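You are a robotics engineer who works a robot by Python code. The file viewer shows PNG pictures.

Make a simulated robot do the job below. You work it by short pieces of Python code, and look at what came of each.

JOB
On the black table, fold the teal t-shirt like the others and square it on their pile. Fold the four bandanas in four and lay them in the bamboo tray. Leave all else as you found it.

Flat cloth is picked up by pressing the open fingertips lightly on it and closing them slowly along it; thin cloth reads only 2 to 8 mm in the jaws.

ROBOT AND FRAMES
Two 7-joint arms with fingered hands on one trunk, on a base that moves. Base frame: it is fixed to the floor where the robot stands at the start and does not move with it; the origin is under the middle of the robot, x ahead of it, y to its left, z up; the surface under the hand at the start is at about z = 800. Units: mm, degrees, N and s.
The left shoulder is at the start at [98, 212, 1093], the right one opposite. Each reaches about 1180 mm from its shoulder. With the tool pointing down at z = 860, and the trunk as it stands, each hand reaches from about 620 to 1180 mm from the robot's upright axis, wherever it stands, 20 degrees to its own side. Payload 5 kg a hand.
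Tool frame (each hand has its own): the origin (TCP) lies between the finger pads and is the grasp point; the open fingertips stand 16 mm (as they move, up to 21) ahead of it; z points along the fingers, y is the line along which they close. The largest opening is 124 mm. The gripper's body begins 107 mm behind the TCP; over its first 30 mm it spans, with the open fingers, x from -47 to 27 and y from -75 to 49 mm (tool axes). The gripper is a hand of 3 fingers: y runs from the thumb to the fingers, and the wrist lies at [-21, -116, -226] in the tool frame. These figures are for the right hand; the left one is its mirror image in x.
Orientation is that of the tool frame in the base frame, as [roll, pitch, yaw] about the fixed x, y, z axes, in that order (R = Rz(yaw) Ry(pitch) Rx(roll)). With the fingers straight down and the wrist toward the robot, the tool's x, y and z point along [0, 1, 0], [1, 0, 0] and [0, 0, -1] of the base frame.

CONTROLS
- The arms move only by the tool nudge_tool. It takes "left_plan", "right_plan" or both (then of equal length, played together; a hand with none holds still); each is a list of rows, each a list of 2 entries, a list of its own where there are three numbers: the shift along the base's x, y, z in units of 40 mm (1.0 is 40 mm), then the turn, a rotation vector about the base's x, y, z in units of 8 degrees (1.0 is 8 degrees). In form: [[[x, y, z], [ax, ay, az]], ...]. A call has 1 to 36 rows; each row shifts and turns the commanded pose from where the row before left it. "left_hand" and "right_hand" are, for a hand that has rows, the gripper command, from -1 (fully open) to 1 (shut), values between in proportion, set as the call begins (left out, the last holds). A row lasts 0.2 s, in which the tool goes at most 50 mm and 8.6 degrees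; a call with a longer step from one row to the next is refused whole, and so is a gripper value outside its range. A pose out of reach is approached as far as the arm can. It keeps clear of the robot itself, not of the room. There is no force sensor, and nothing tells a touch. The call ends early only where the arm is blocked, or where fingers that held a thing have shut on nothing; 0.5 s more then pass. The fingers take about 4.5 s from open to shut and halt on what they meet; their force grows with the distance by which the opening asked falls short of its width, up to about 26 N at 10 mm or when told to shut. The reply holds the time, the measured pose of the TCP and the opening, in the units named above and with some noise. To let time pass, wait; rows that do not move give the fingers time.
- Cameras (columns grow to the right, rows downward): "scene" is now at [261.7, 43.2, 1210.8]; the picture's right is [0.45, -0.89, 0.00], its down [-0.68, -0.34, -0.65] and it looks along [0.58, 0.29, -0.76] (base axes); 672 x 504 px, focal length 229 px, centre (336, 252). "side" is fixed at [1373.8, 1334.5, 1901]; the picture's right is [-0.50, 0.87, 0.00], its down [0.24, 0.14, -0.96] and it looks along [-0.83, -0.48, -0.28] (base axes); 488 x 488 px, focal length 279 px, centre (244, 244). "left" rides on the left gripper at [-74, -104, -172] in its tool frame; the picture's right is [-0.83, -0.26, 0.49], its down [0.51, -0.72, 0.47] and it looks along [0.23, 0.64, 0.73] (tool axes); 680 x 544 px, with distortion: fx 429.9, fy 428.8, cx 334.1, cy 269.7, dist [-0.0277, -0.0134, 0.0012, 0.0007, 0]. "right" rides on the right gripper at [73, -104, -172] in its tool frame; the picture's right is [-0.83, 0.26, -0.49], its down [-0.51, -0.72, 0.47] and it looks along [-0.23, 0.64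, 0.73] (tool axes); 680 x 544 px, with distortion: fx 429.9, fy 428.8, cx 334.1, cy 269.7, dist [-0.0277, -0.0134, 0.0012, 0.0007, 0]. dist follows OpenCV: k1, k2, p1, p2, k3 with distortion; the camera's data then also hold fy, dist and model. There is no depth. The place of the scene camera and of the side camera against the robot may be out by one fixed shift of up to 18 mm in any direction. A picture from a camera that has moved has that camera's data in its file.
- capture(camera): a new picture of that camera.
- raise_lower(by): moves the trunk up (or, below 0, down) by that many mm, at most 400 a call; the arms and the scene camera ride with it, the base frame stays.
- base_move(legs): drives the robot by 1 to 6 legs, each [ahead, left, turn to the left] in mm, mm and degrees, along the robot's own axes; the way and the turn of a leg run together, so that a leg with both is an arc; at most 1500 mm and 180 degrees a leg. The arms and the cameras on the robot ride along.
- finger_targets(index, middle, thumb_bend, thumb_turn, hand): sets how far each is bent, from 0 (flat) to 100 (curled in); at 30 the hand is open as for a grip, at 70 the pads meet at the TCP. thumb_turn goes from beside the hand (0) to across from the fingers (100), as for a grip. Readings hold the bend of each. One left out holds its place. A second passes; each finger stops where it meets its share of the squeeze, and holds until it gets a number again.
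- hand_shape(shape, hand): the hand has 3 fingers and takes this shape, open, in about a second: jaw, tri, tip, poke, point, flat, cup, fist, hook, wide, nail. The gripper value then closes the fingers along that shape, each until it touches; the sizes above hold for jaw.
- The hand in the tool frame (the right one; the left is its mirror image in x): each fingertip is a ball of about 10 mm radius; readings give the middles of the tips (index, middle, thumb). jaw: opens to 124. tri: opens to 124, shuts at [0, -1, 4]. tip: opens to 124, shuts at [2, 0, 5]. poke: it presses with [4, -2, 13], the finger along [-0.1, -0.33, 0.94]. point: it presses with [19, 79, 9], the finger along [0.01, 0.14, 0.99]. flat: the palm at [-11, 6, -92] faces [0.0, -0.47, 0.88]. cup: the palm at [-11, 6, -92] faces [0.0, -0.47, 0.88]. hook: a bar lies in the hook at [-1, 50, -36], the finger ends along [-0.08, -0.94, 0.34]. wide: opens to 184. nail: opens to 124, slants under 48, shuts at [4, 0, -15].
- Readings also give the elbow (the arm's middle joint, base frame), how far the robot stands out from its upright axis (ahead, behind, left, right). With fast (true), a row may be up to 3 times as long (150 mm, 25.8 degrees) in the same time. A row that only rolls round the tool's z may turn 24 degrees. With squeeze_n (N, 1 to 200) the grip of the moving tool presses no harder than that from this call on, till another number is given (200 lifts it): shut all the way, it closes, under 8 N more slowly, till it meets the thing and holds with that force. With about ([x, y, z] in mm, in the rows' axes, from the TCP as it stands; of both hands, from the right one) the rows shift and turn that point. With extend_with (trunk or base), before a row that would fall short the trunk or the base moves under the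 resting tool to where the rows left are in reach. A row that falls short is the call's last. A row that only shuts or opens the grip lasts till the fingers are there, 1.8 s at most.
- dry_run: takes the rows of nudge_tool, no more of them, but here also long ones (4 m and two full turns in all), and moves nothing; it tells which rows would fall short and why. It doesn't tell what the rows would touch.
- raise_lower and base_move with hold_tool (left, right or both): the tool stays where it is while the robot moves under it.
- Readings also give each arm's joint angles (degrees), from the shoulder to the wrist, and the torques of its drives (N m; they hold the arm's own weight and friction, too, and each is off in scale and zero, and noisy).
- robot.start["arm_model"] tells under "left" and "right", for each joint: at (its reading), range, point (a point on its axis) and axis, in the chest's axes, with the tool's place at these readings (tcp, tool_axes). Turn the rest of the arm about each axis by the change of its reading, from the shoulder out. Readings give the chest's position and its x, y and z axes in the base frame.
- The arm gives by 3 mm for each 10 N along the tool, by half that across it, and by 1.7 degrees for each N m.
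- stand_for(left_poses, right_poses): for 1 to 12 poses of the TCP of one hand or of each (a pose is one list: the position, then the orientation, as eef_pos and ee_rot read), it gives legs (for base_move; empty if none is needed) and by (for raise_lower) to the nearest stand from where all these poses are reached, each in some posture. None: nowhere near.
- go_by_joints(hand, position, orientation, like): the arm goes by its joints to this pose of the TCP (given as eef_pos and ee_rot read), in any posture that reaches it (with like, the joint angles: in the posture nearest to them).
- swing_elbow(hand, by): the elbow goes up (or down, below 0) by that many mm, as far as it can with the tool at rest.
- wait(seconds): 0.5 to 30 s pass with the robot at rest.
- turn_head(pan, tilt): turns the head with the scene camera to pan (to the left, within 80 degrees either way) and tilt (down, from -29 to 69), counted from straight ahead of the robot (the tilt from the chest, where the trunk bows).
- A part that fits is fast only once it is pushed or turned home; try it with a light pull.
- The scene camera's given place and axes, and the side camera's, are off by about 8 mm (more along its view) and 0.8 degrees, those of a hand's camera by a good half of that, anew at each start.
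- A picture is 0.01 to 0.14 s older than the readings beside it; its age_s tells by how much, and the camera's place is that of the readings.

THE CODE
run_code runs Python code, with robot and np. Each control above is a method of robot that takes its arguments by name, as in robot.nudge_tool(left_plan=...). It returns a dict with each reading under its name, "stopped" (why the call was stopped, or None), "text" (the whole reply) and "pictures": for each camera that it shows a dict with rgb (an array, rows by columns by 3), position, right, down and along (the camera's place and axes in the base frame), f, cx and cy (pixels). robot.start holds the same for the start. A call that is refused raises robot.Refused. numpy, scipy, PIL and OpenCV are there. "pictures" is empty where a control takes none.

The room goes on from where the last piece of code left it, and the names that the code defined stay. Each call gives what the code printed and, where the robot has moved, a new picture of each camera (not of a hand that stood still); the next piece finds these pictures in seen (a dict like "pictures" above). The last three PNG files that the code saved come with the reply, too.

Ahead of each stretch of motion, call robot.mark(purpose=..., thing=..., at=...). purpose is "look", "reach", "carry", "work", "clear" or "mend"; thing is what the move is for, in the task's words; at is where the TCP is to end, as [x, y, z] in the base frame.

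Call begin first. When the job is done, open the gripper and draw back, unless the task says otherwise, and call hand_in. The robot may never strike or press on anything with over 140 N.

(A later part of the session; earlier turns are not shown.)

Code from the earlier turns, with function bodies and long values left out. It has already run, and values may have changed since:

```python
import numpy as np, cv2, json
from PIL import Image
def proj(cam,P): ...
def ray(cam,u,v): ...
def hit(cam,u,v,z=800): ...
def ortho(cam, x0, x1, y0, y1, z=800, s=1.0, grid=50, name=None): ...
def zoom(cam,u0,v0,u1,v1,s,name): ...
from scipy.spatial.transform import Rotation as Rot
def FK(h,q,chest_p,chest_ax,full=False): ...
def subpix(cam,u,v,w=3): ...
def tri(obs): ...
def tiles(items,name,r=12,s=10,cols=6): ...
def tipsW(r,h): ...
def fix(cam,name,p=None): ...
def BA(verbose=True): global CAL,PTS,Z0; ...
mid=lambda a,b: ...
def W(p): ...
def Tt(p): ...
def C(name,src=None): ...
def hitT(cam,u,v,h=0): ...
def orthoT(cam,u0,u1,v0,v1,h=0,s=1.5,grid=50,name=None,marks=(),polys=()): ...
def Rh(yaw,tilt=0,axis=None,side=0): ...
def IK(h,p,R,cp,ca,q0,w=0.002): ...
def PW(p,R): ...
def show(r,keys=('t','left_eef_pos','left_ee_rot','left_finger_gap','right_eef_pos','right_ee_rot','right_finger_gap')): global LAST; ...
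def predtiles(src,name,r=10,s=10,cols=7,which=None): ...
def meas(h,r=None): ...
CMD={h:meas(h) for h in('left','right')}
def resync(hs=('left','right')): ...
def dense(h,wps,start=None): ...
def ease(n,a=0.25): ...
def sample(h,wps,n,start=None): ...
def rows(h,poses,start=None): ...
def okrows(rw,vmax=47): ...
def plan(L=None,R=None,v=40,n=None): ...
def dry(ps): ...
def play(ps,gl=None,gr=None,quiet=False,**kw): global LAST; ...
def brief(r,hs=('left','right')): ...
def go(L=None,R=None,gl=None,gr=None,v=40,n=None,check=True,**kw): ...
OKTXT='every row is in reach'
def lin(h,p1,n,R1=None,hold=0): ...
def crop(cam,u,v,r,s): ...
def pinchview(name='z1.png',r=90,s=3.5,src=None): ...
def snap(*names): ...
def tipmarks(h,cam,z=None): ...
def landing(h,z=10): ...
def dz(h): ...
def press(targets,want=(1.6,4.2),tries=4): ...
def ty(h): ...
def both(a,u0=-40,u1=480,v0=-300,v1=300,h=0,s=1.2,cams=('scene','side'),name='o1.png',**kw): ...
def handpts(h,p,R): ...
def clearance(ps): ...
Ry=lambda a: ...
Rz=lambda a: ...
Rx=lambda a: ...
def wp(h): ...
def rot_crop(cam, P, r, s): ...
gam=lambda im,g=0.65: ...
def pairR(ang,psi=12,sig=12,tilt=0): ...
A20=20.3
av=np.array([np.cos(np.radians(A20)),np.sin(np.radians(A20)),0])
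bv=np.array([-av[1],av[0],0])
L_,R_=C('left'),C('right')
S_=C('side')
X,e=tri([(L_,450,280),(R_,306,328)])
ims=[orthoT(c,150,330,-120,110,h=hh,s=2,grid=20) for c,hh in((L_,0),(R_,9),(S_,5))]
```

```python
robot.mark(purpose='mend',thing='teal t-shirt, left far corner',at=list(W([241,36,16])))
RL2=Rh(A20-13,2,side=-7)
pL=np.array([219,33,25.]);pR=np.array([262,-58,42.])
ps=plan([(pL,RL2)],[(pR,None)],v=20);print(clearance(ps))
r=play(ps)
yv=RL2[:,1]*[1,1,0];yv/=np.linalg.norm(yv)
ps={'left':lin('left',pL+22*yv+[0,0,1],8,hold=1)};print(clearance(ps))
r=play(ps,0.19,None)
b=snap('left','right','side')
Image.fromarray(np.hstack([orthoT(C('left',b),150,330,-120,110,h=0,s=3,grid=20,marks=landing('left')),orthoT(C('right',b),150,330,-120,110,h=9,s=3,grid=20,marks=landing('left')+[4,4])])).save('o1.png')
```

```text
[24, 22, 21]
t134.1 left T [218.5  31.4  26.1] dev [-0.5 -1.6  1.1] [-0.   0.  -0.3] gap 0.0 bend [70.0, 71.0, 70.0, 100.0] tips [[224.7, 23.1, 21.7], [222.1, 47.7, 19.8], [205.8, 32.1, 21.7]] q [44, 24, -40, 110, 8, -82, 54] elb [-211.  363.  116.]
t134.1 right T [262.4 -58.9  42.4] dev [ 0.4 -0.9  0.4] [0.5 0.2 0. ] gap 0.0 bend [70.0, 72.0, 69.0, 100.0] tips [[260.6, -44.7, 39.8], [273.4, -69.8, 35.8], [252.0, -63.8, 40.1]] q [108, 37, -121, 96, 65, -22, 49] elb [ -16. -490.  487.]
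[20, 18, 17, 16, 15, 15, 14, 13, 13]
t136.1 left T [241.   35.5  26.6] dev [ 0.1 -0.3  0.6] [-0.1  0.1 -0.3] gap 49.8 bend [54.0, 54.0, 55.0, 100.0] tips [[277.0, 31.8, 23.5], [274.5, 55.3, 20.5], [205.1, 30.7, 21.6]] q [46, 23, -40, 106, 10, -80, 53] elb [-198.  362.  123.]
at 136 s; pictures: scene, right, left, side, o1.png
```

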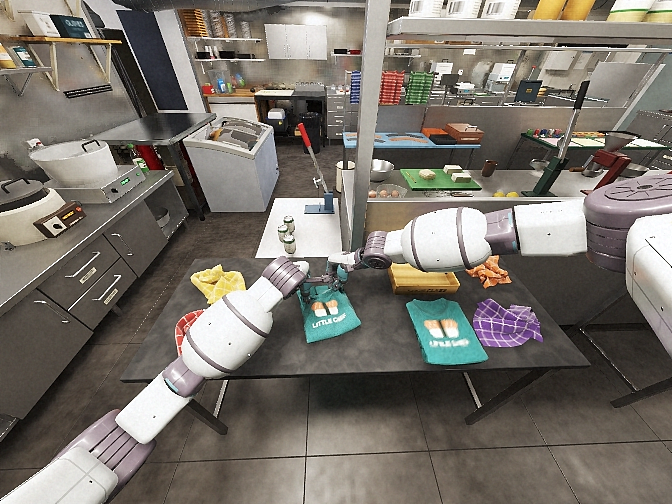

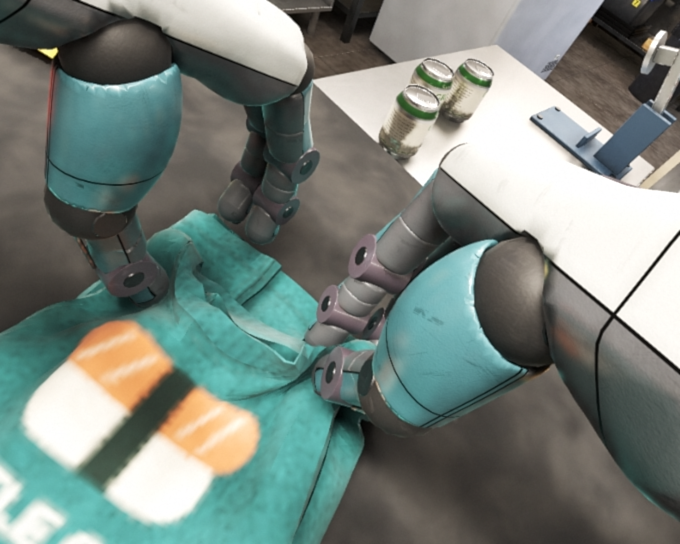

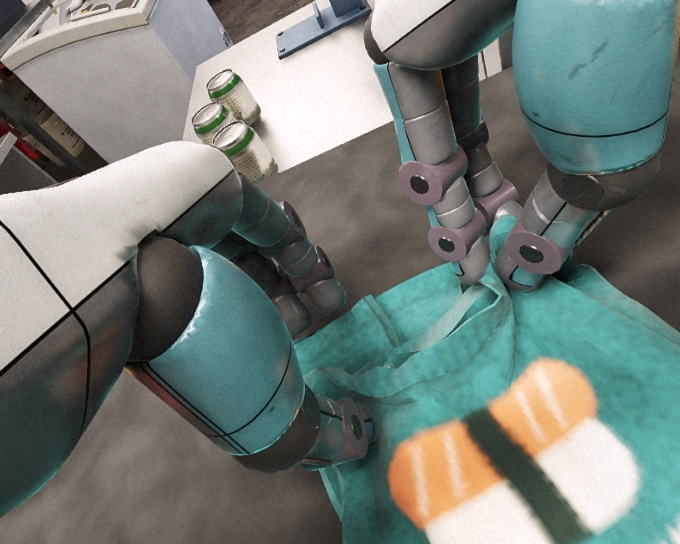

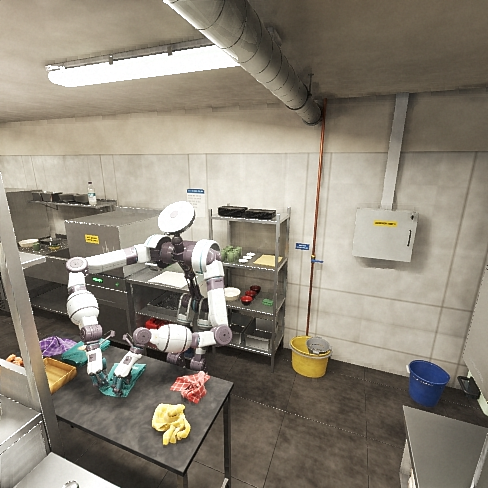

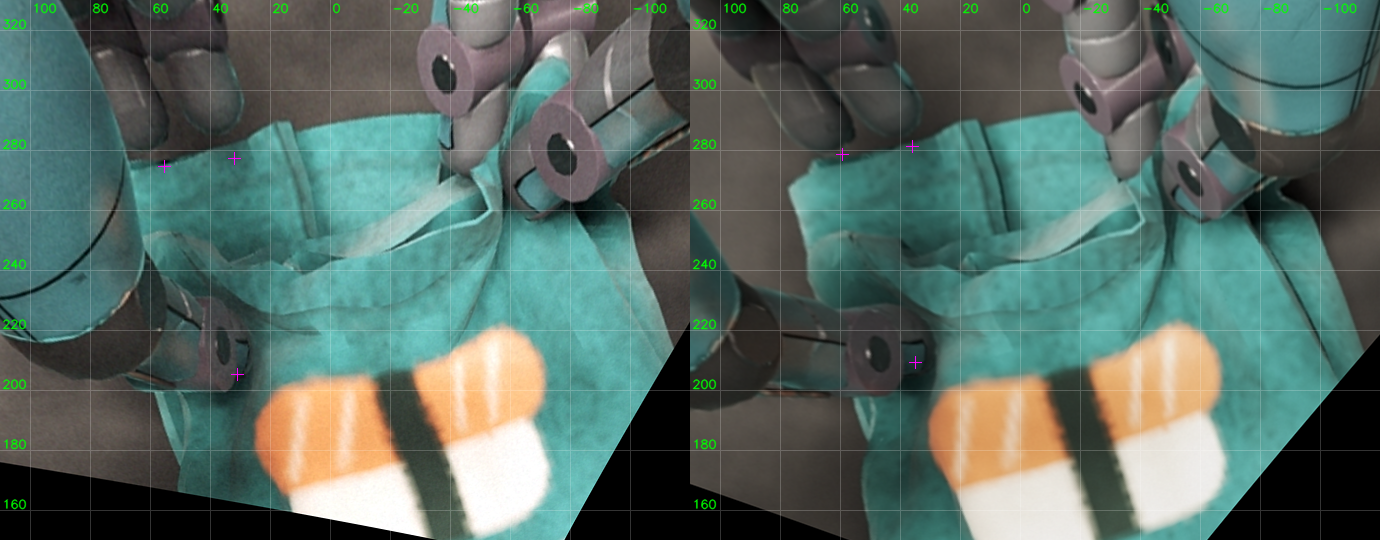

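```python
RL2=Rh(A20-13,0,side=-6)
r=press({'left':(CMD['left'][0]*[1,1,0]+[0,0,10.5],RL2)},want=(3,5.5))
ps={'left':lin('left',CMD['left'][0]-22*yv,9,hold=4)};print(clearance(ps))
r=play(ps,1,None)
r=go([([211,31,75],None)],[([250,-62,82],None)],v=18,check=False)
b=snap('left','right','side')
Image.fromarray(np.hstack([crop(b['side'],122,375,35,10),crop(b['right'],230,290,140,2.5)])).save('z1.png')
```

```text
{'left': (np.float64(10.5), np.float64(5.2))}
t137.1 left T [240.5  34.7  15.7] dev [-0.3 -1.1  5.2] [-0.2  0.3 -0.4] gap 50.3 bend [54.0, 54.0, 54.0, 100.0] tips [[276.4, 30.9, 11.2], [273.9, 54.5, 8.5], [204.5, 30.9, 12.0]] q [46, 23, -40, 104, 11, -81, 52] elb [-193.  356.  123.]
[16, 17, 17, 17, 18, 19, 19, 20, 21, 21, 21, 21, 21]
t140.0 left T [219.2  30.7  16.3] dev [ 0.2 -2.3  5.8] [-0.3 -0.2 -0.3] gap 0.0 bend [70.0, 71.0, 67.0, 100.0] tips [[225.5, 23.6, 11.8], [223.7, 45.6, 10.8], [203.8, 29.7, 13.6]] q [44, 23, -41, 108, 9, -82, 53] elb [-207.  360.  117.]
t142.2 left T [210.7  29.8  75. ] dev [-0.3 -1.2  0. ] [-0.1  0.2 -0.3] gap 0.0 bend [70.0, 71.0, 68.0, 100.0] tips [[217.2, 21.4, 69.8], [214.6, 44.6, 70.6], [195.3, 28.7, 72.5]] q [47, 23, -40, 113, 12, -90, 53] elb [-188.  361.  128.]
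t142.2 right T [250.6 -62.2  81.5] dev [ 0.6 -0.2 -0.5] [0.5 0.2 0. ] gap 0.0 bend [70.0, 72.0, 69.0, 100.0] tips [[248.8, -47.9, 78.9], [259.9, -73.5, 74.4], [240.2, -67.0, 79.2]] q [112, 39, -121, 100, 66, -24, 50] elb [ -24. -505.  514.]
at 143 s; pictures: scene, right, left, side, z1.png
```

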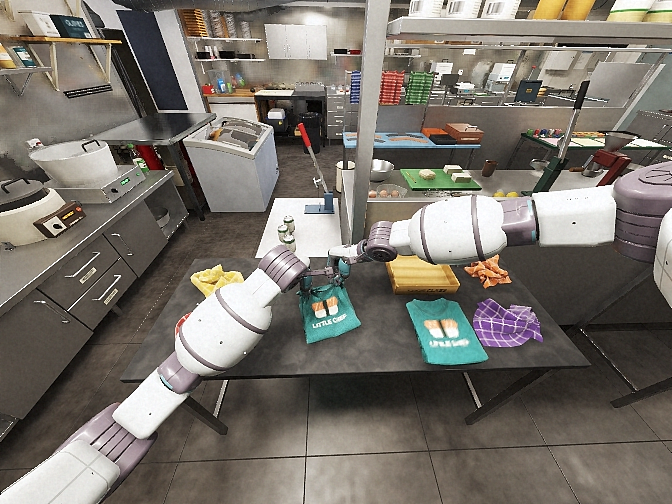

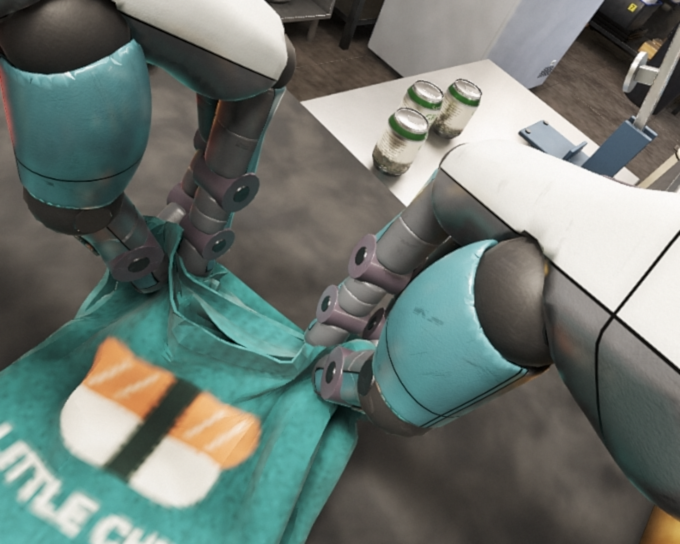

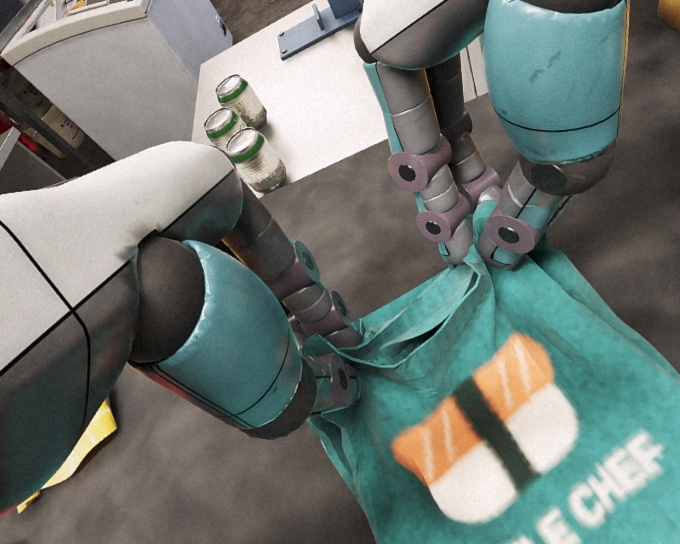

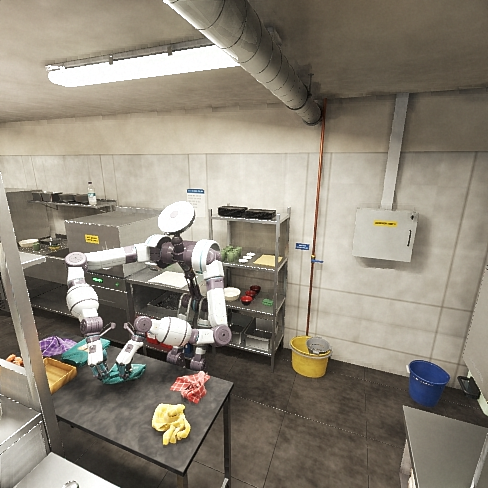

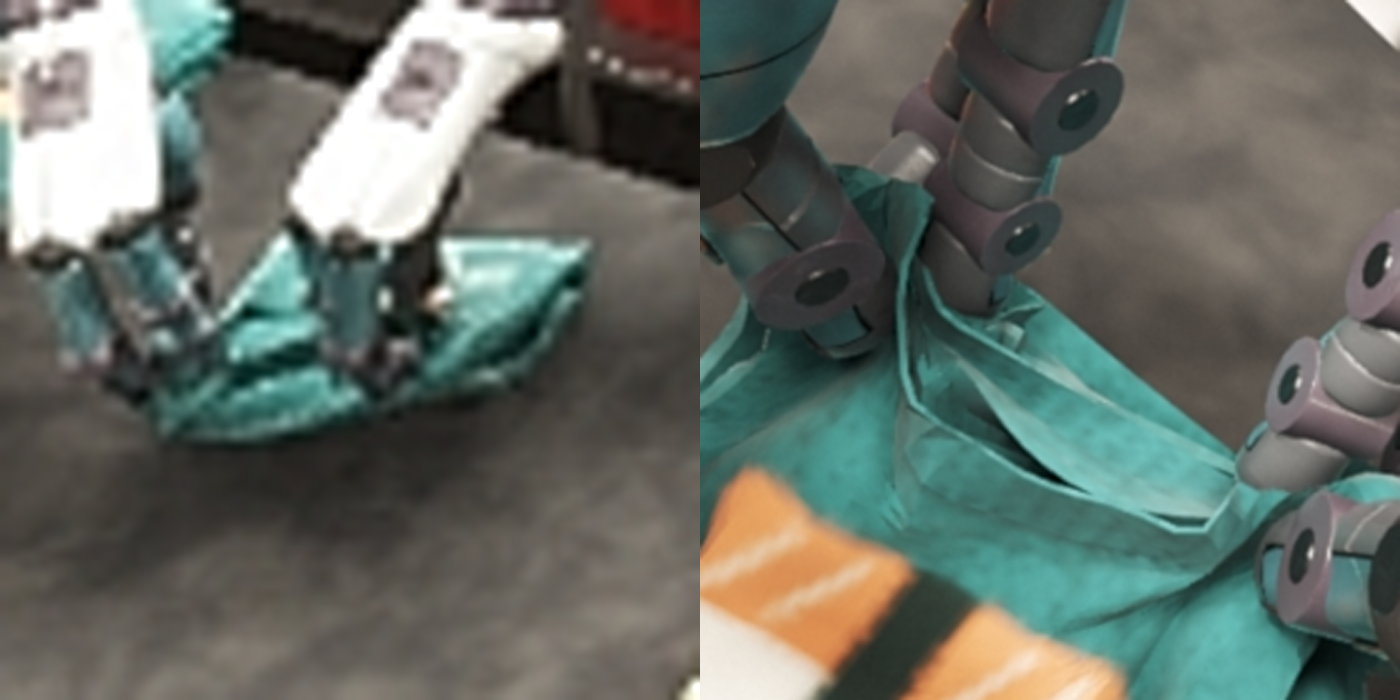

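```python
robot.mark(purpose='carry',thing='teal t-shirt, onto the pile',at=list(W([135,-345,50])))
pL0,RL0=CMD['left'];pR0,RR0=CMD['right'];M0=(pL0+pR0)/2
def pair(M,ang,pitch=0):
    Q=Rz(ang)
    return (np.array(M,float)+Q@(pL0-M0),Ry(pitch)@Q@RL0),(np.array(M,float)+Q@(pR0-M0),Ry(pitch)@Q@RR0)
way=[([190,-30,140],-1),([130,-65,205],-5),([70,-220,230],-13),([12,-402,215],-17.5)]
ps=plan([pair(*w)[0] for w in way],[pair(*w)[1] for w in way],v=26)
t=dry(ps);print(len(ps['left']),t,clearance(ps));assert t.startswith(OKTXT)
r=play(ps)
b=snap()
Image.fromarray(np.hstack([crop(b['side'],85,335,35,10),crop(b['scene'],470,320,70,5)])).save('z1.png')
```

```text
29 every row is in reach
left fingertips at the last pose, as now bent (base frame): [[507.0, -183.0, 1008.0], [509.0, -160.0, 1009.0], [487.0, -173.0, 1010.0]]
right fingertips at the last pose, as now bent (base frame): [[528.0, -257.0, 1017.0], [535.0, -284.0, 1012.0], [517.0, -274.0, 1016.0]] [12, 12, 12, 12, 12, 12, 12, 12, 12, 11, 11, 11, 10, 10, 9, 9, 9, 9, 9, 9, 10, 10, 10, 10, 11, 11, 11, 11, 12]
t150.3 left T [   6.5 -352.9  212.4] dev [-0.9 -1.1  0.9] [ 0.2 -0.   0.1] gap 0.0 bend [69.0, 71.0, 68.0, 100.0] tips [[10.3, -362.8, 207.2], [13.1, -338.0, 207.3], [-8.6, -349.9, 208.3]] q [93, -3, -88, 111, 38, -99, 98] elb [ 37. 130. 381.]
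t150.3 right T [  17.6 -452.3  218.3] dev [ 0.9 -0.1 -0.2] [0.1 0.  0.3] gap 0.0 bend [69.0, 71.0, 70.0, 100.0] tips [[19.7, -438.2, 214.9], [23.6, -464.6, 210.2], [6.0, -452.6, 214.7]] q [133, 104, -121, 128, 85, -49, 12] elb [-491. -703.  462.]
at 151 s; pictures: scene, right, left, side, z1.png
```

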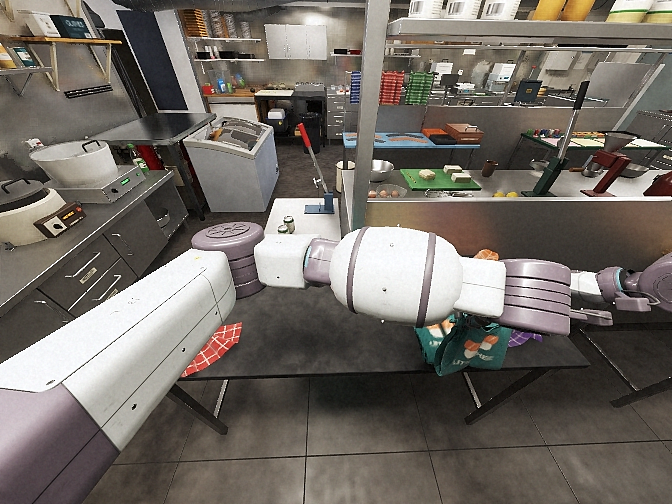

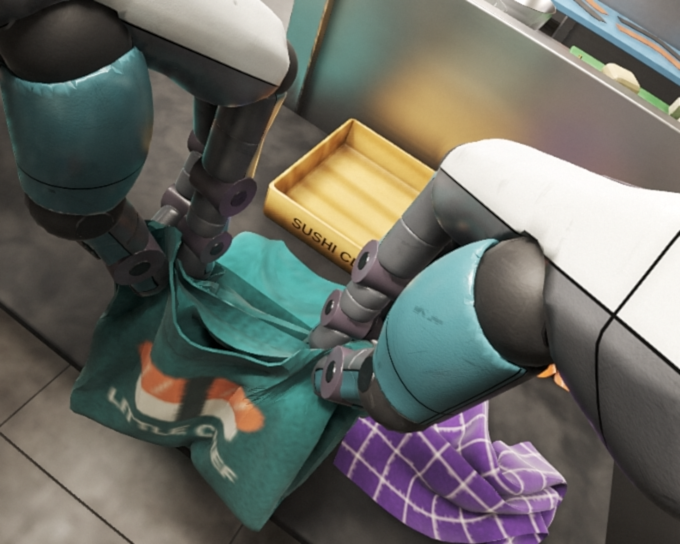

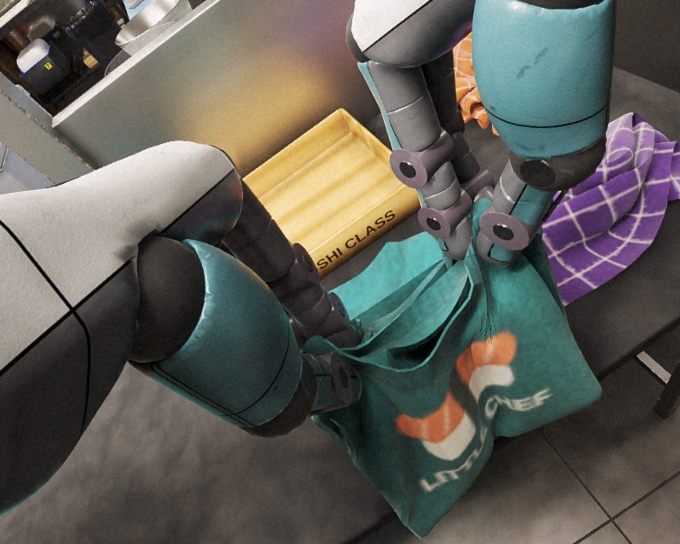

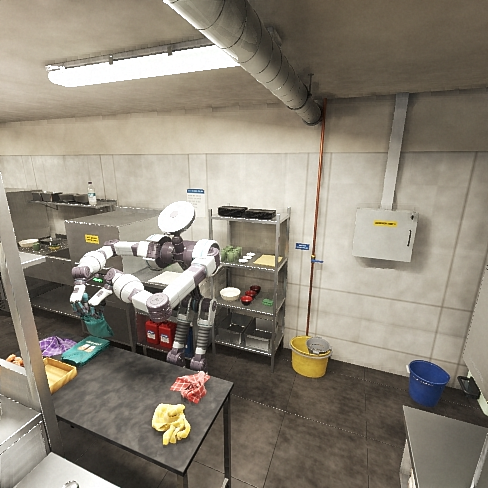

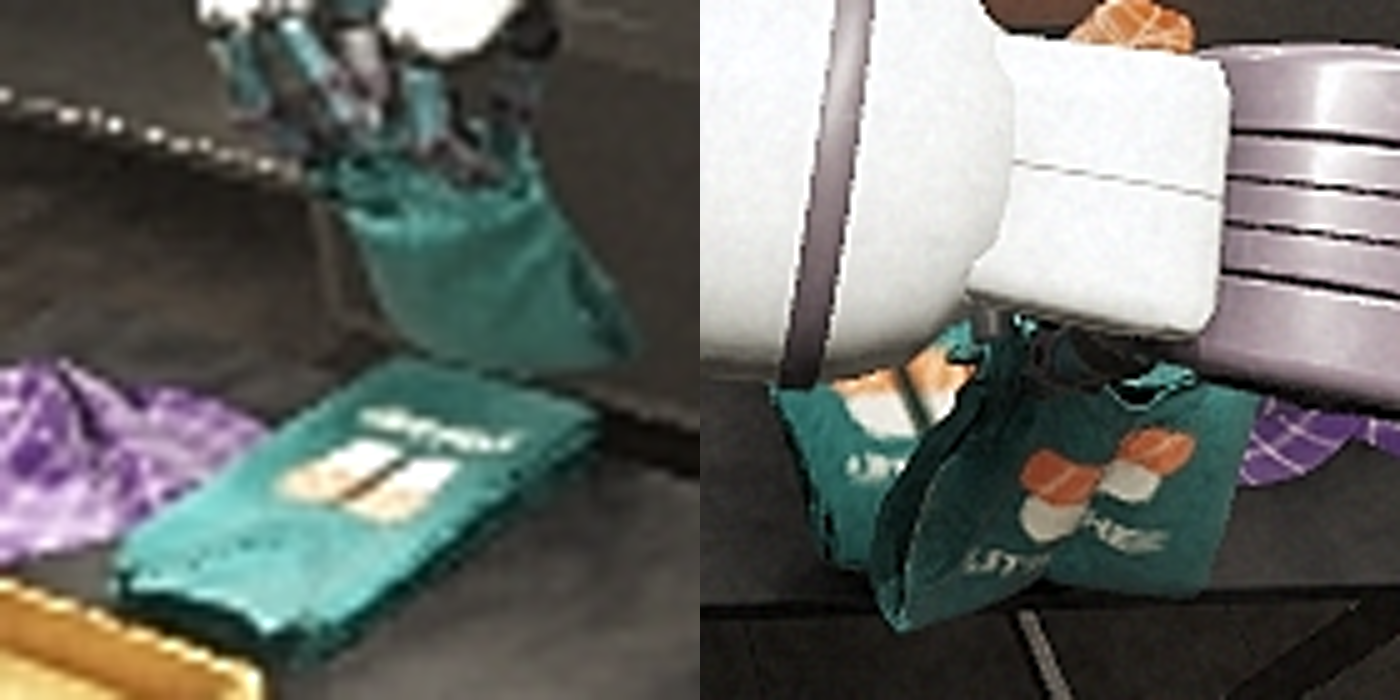

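```python
L_,R_,S_=C('left',b),C('right',b),C('scene',b)
for lab,(l,r_,s) in {'L':((421,537),(72,409),(439.8,375.8)),'R':((601,392),(255,529),(501,369)),'M':((498,440),(188,452),(469,366.5))}.items():
    print(lab,[ (Tt(X).round(1).tolist(),e) for X,e in (tri([(L_,*l),(R_,*r_)]),tri([(L_,*l),(R_,*r_),(S_,*s)]))])
print('tray corners by left',hitT(L_,341,108,38).round(1),'right',hitT(R_,352,119,47).round(1),hitT(R_,270,183,47).round(1))
```

```text
L [([-51.1, -317.5, 44.1], [np.float64(1.6), np.float64(1.6)]), ([-51.8, -319.7, 52.2], [np.float64(2.1), np.float64(1.4), np.float64(0.6)])]
R [([-42.3, -474.5, 70.0], [np.float64(1.5), np.float64(1.5)]), ([-42.9, -475.5, 66.3], [np.float64(0.4), np.float64(2.7), np.float64(2.5)])]
M [([-22.2, -402.5, 27.9], [np.float64(1.3), np.float64(1.3)]), ([-28.7, -404.0, 52.7], [np.float64(2.1), np.float64(3.2), np.float64(2.9)])]
tray corners by left [ 466.8 -506.8   38. ] right [ 454.7 -281.8   47. ] [ 251.9 -279.4   47. ]
at 151 s; pictures: none, as the robot has not moved
```

```python
way=[([50,-400,210],-18.5),([72,-399,182],-19.5),([104,-399,148],-20)]
ps=plan([pair(*w)[0] for w in way],[pair(*w)[1] for w in way],v=16)
t=dry(ps);print(len(ps['left']),t[:40]);assert t.startswith(OKTXT)
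r=play(ps)
b=snap()
Image.fromarray(np.hstack([crop(b['side'],85,335,35,10),crop(b['scene'],455,330,58,6)[:700,:700] if False else cv2.resize(crop(b['scene'],455,330,58,6),(700,700))])).save('z1.png')
PILE=[[-13,-306],[205,-306],[205,-482],[-13,-482]]
Image.fromarray(np.hstack([orthoT(C(c,b),-70,260,-540,-250,h=hh,s=1.6,polys=[PILE]) for c,hh in(('scene',40),('left',35),('right',43))])).save('o1.png')
```

```text
11 every row is in reach
left fingertips at
t153.5 left T [ 101.2 -349.   145.4] dev [-0.4 -0.3  0.9] [ 0.2  0.1 -0.2] gap 0.0 bend [69.0, 71.0, 68.0, 100.0] tips [[104.5, -359.0, 140.2], [108.5, -334.5, 140.3], [86.3, -345.3, 141.3]] q [91, 0, -91, 100, 35, -85, 89] elb [ 34. 160. 363.]
t153.5 right T [ 107.2 -449.3  151.3] dev [ 0.8  0.1 -0.2] [ 0.5 -0.2 -0. ] gap 0.0 bend [69.0, 71.0, 70.0, 100.0] tips [[111.1, -436.9, 147.4], [112.9, -460.6, 143.3], [95.7, -449.5, 147.8]] q [126, 90, -126, 116, 81, -34, 20] elb [-380. -709.  503.]
at 154 s; pictures: scene, right, left, side, z1.png, o1.png
```

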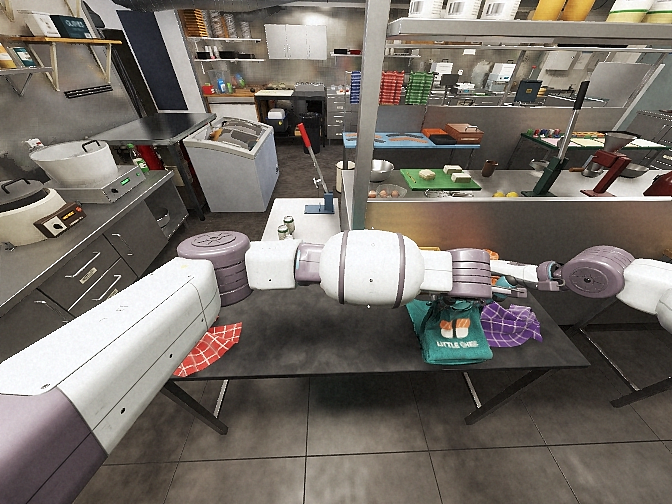

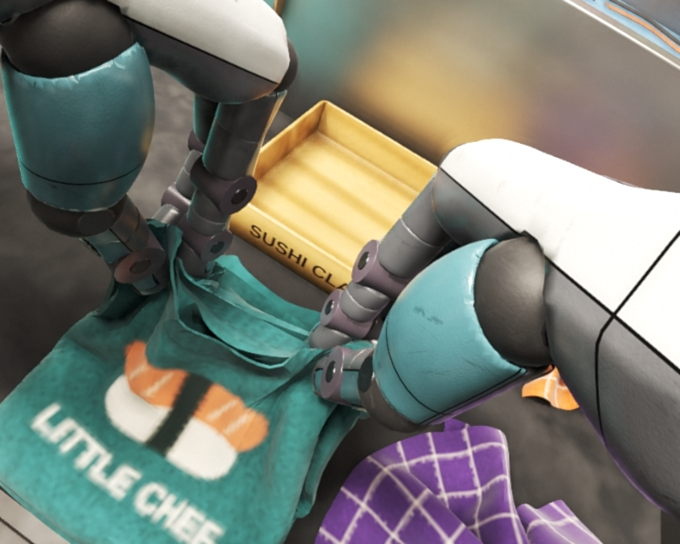

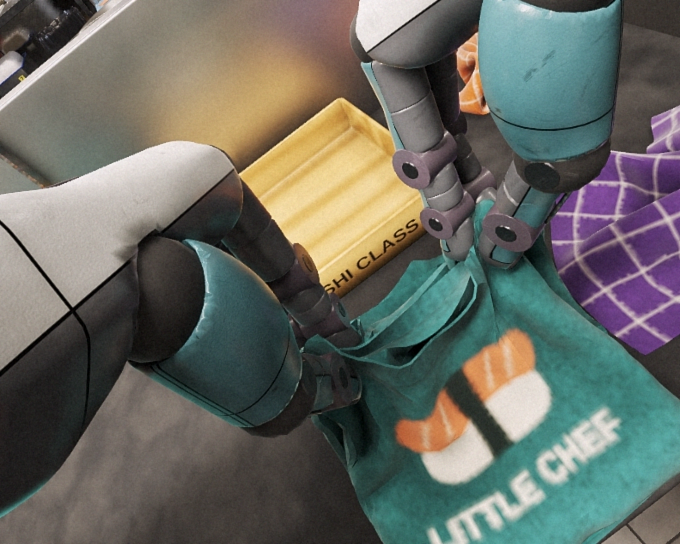

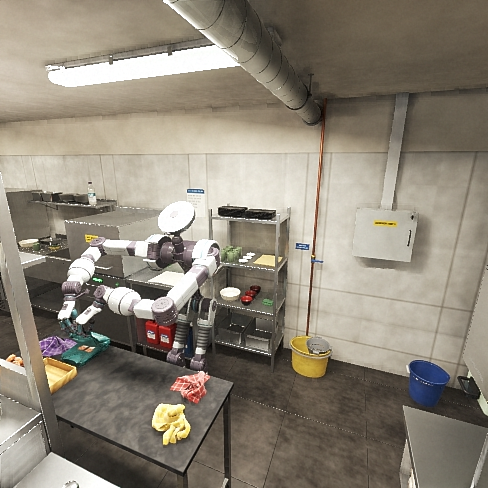

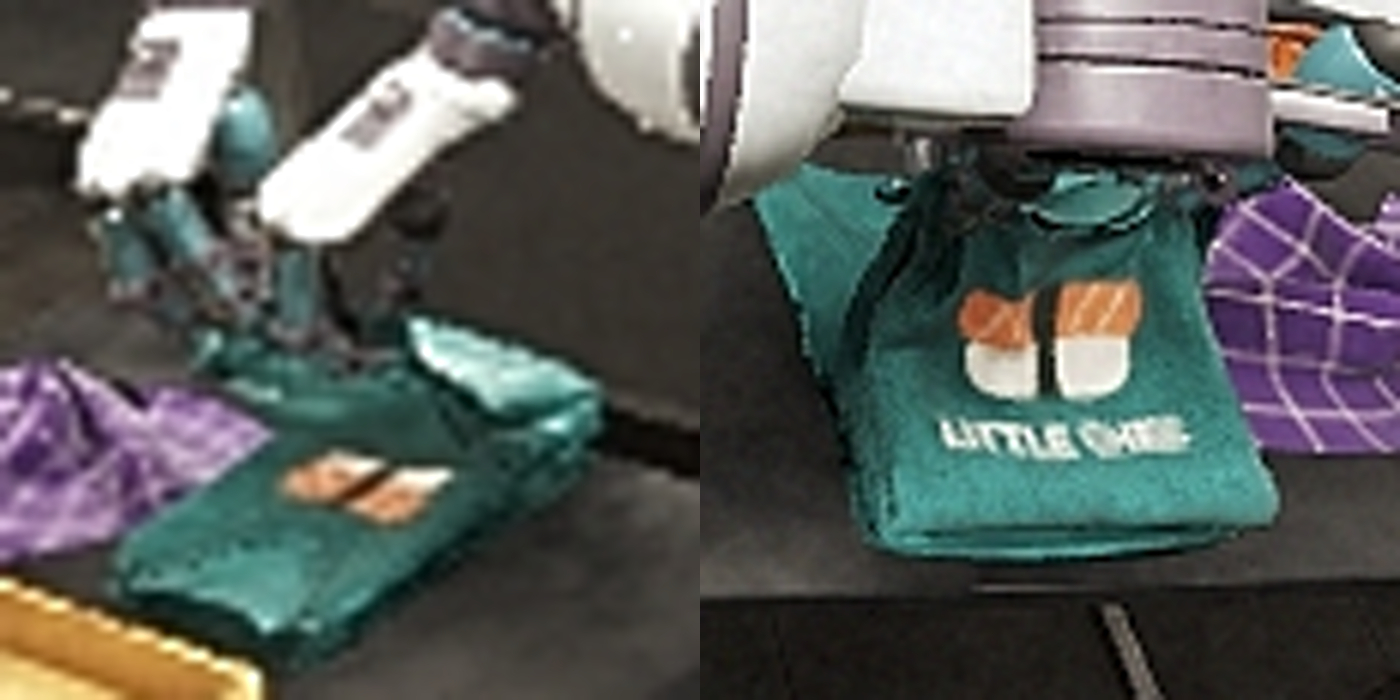

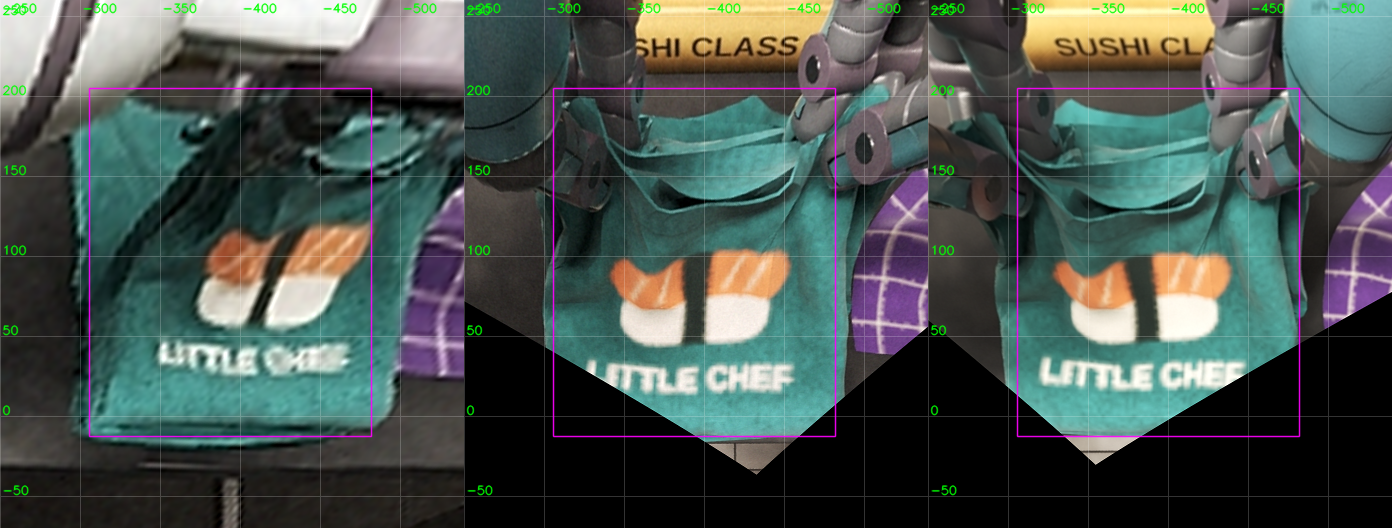

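```python
way=[([126,-398,112],-20),([136,-398,80],-20),([137,-398,57],-20)]
ps=plan([pair(*w)[0] for w in way],[pair(*w)[1] for w in way],v=16)
r=play(ps)
b=snap()
Image.fromarray(np.hstack([crop(b['side'],85,340,35,10),cv2.resize(crop(b['scene'],450,330,58,6),(700,700))])).save('z1.png')
Image.fromarray(np.hstack([orthoT(C(c,b),-70,260,-540,-250,h=hh,s=1.6,polys=[PILE]) for c,hh in(('scene',45),('left',40),('right',48))])).save('o1.png')
```

```text
t155.6 left T [ 133.2 -348.5   61.6] dev [-1.4 -0.8  8.1] [ 0.1 -0.1 -0.2] gap 0.0 bend [69.0, 71.0, 68.0, 100.0] tips [[136.5, -358.5, 56.4], [140.1, -333.4, 56.7], [118.8, -345.8, 58.6]] q [86, 0, -94, 92, 30, -76, 88] elb [ 19. 161. 325.]
t155.6 right T [ 139.9 -447.5   67.3] dev [0.4 0.9 6.8] [ 0.1 -0.3  0.1] gap 0.0 bend [69.0, 71.0, 70.0, 100.0] tips [[143.7, -435.1, 63.3], [145.6, -458.8, 59.4], [128.4, -448.6, 64.7]] q [112, 81, -123, 108, 78, -22, 23] elb [-309. -698.  499.]
at 156 s; pictures: scene, right, left, side, z1.png, o1.png
```

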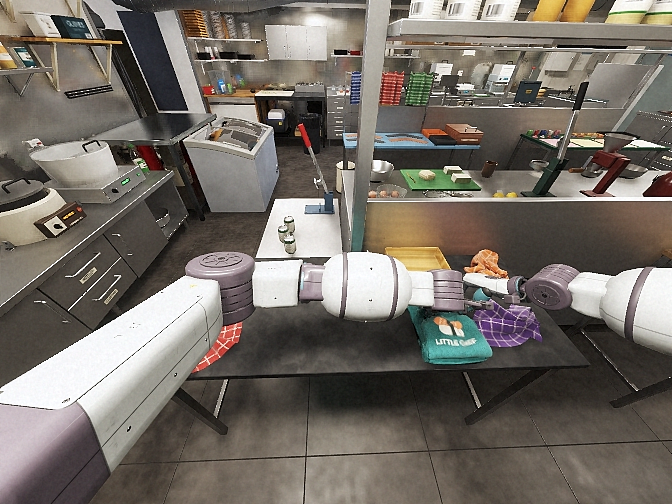

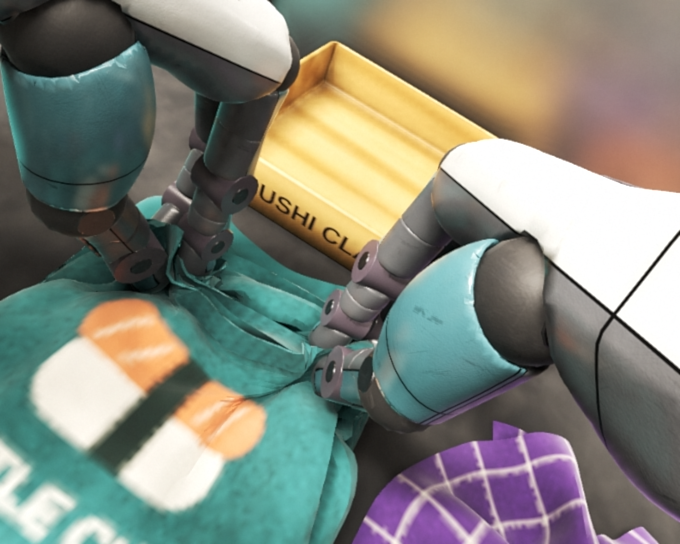

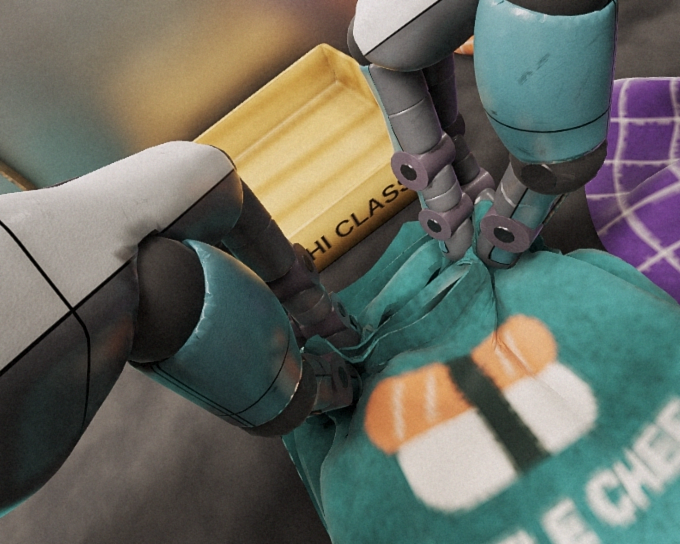

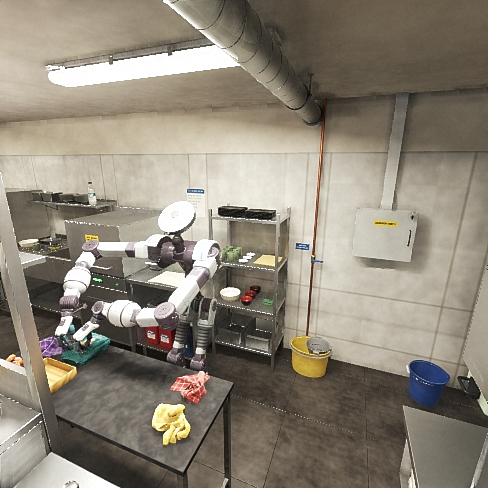

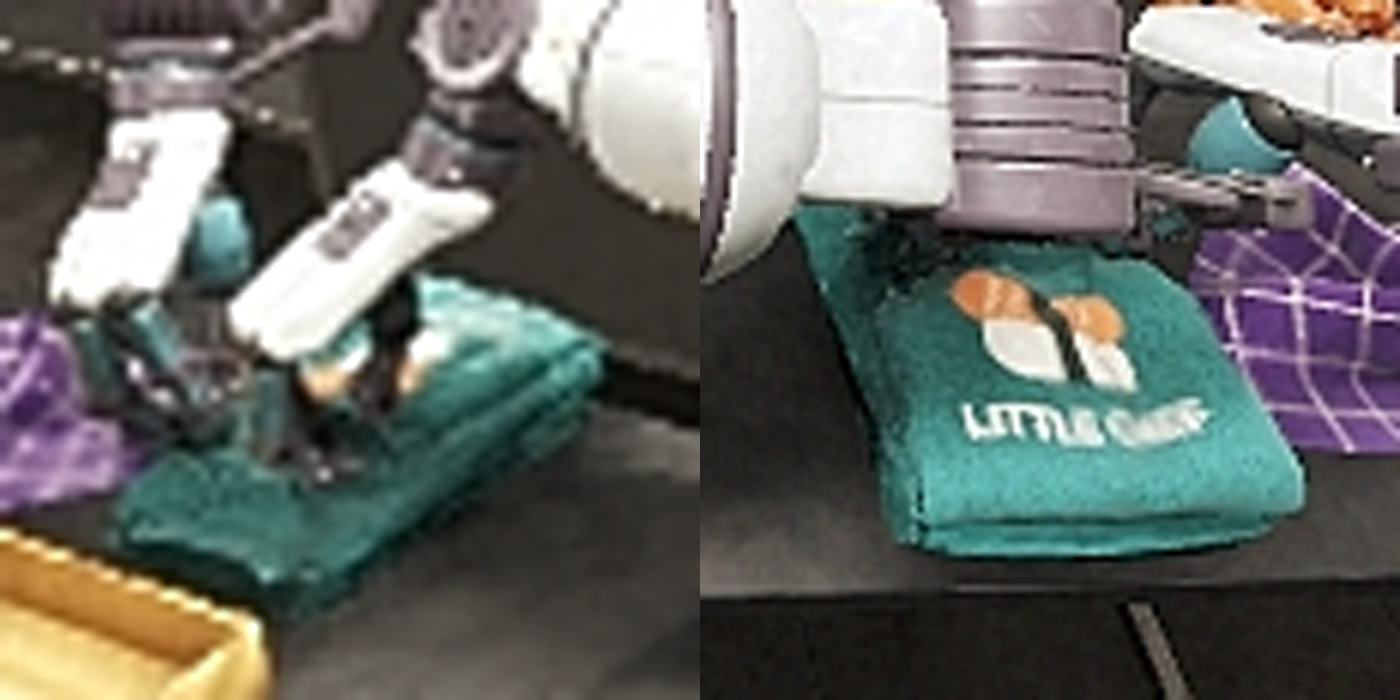

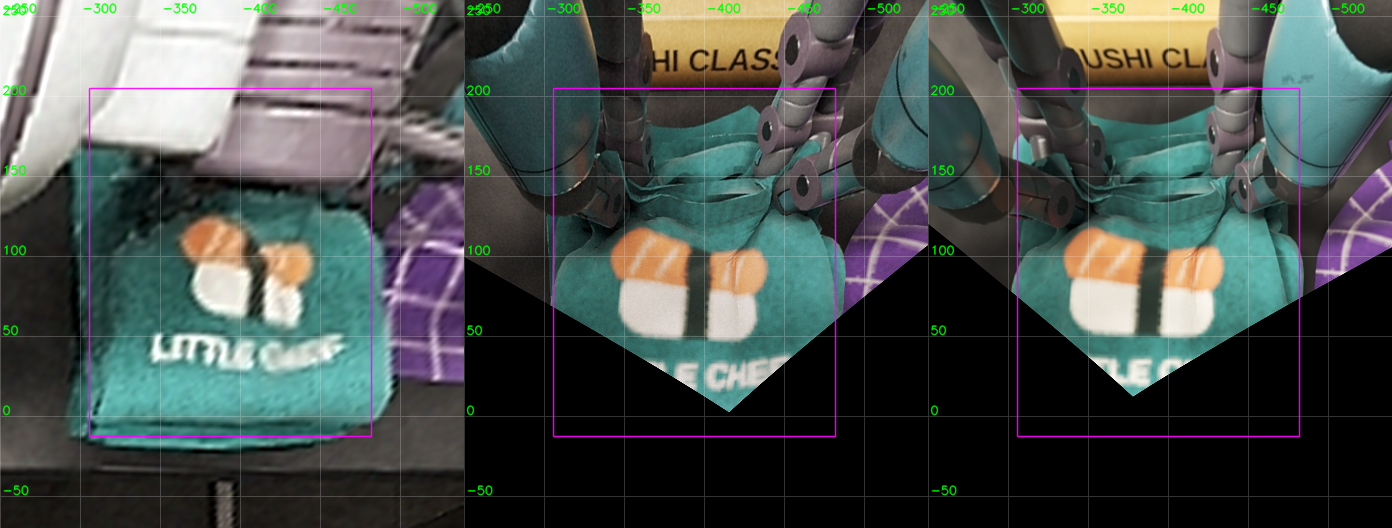

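```python
pL,RL=CMD['left'];pR,RR=CMD['right']
ps=plan([(pL+[0,0,14],None),(pL+[9,2,15],None),(pL+[9,2,6],None)],[(pR+[0,0,13],None),(pR+[9,-3,14],None),(pR+[9,-3,5],None)],n=6)
r=play(ps)
robot.mark(purpose='clear',thing='teal t-shirt',at=list(W(pL+[30,0,6])))
pL,RL=CMD['left'];pR,RR=CMD['right']
def tilted(R,a): return R@Rot.from_euler('x',-a,degrees=True).as_matrix()
ps={'left':lin('left',pL+[22,0,-1],8,R1=tilted(RL,-3),hold=1),'right':lin('right',pR+[16,0,-1],6,R1=tilted(RR,-4),hold=3)}
print(clearance(ps))
r=play(ps,0.19,0.42)
```

```text
t158.0 left T [ 142.6 -346.8   63.8] dev [-1.  -1.1  4.3] [ 0.2 -0.  -0.1] gap 0.0 bend [69.0, 71.0, 68.0, 100.0] tips [[146.0, -356.8, 58.6], [150.2, -332.1, 58.2], [128.3, -344.1, 60.8]] q [87, 0, -94, 91, 31, -76, 87] elb [ 22. 162. 328.]
t158.0 right T [ 149.1 -450.6   68.4] dev [0.7 0.8 2.9] [ 0.1 -0.2  0. ] gap 0.0 bend [69.0, 71.0, 70.0, 100.0] tips [[153.0, -438.2, 64.4], [154.8, -462.0, 60.5], [138.0, -450.8, 64.3]] q [112, 80, -122, 107, 80, -23, 22] elb [-305. -697.  498.]
[16, 16, 16, 16, 15, 15, 14, 14, 14]
t161.2 left T [ 164.4 -346.4   60.1] dev [-1.2 -0.8  1.6] [-0.2 -0.1 -0.1] gap 50.0 bend [54.0, 54.0, 54.0, 100.0] tips [[196.5, -363.8, 54.1], [202.1, -338.9, 51.8], [129.5, -339.0, 57.0]] q [88, 0, -93, 87, 36, -73, 83] elb [ 23. 159. 334.]
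t161.2 right T [ 164.6 -450.9   64.2] dev [ 0.2  0.4 -0.3] [ 0.2 -0.1  0.2] gap 26.6 bend [59.0, 60.0, 63.0, 100.0] tips [[188.8, -436.6, 59.3], [191.3, -459.0, 54.5], [144.6, -454.7, 62.2]] q [111, 77, -121, 103, 87, -27, 16] elb [-277. -689.  501.]
at 161 s; pictures: scene, right, left, side
```

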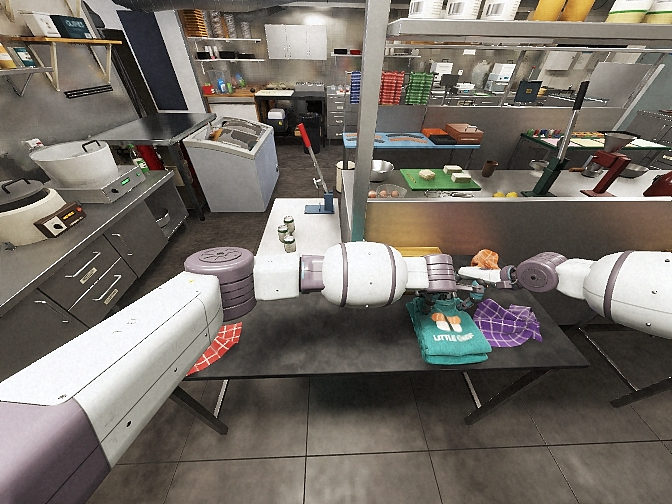

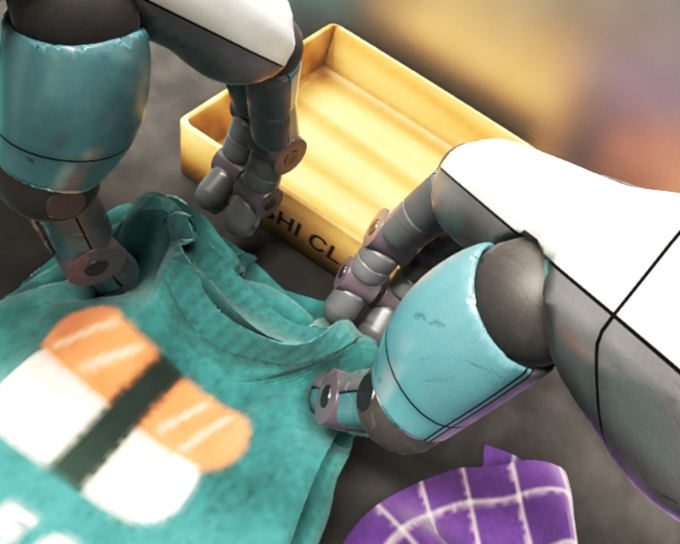

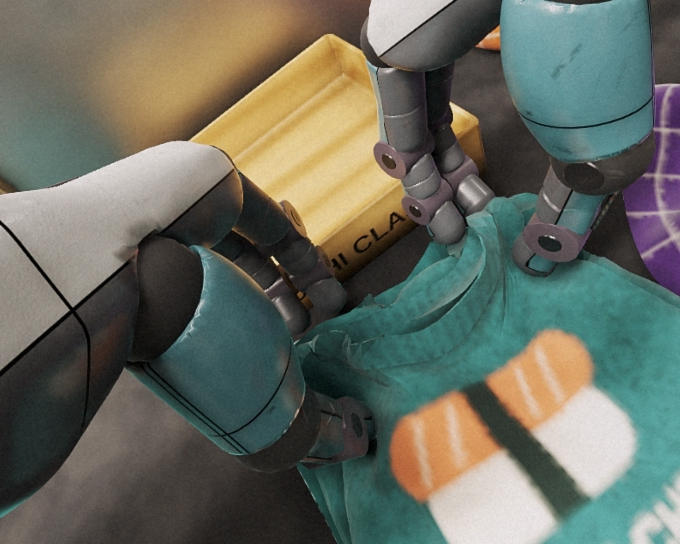

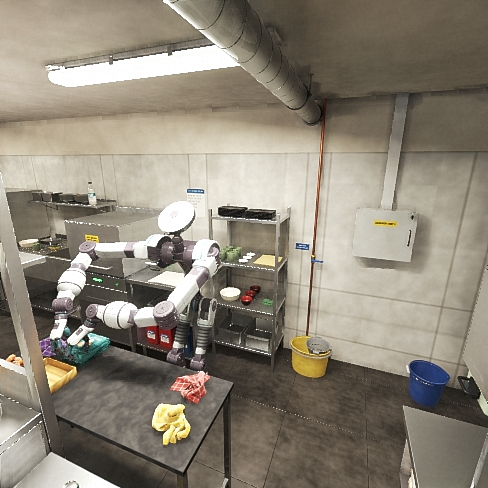

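```python
pL,RL=CMD['left'];pR,RR=CMD['right']
r=go([(pL+[3,0,30],None),(pL+[20,70,100],Rh(-40,0))],[(pR+[5,0,30],None),(pR+[25,-80,100],Rh(35,0))],gl=0.3,gr=0.3,v=30)
b=snap()
Image.fromarray(np.hstack([crop(b['side'],85,345,35,10),cv2.resize(crop(b['scene'],450,330,58,6),(700,700))])).save('z1.png')
Image.fromarray(np.hstack([orthoT(C(c,b),-70,260,-540,-250,h=hh,s=1.6,polys=[PILE]) for c,hh in(('scene',55),('left',50),('right',58))])).save('o1.png')
```

```text
t164.3 left T [ 185.4 -276.7  159.1] dev [-0.1 -1.1  0.6] [-0.1 -0.2 -0. ] gap 42.6 bend [56.0, 56.0, 56.0, 100.0] tips [[204.7, -303.2, 154.2], [220.0, -285.1, 153.6], [160.4, -256.0, 155.1]] q [97, 11, -92, 97, 48, -63, 54] elb [ 46. 252. 412.]
t164.3 right T [ 189.9 -531.   163. ] dev [ 0.5  0.4 -1.5] [0.2 0.3 0.1] gap 40.3 bend [56.0, 56.0, 57.0, 100.0] tips [[209.8, -506.7, 158.1], [224.2, -525.2, 156.9], [163.3, -549.8, 159.4]] q [119, 81, -116, 97, 108, -40, -30] elb [-309. -699.  515.]
at 164 s; pictures: scene, right, left, side, z1.png, o1.png
```

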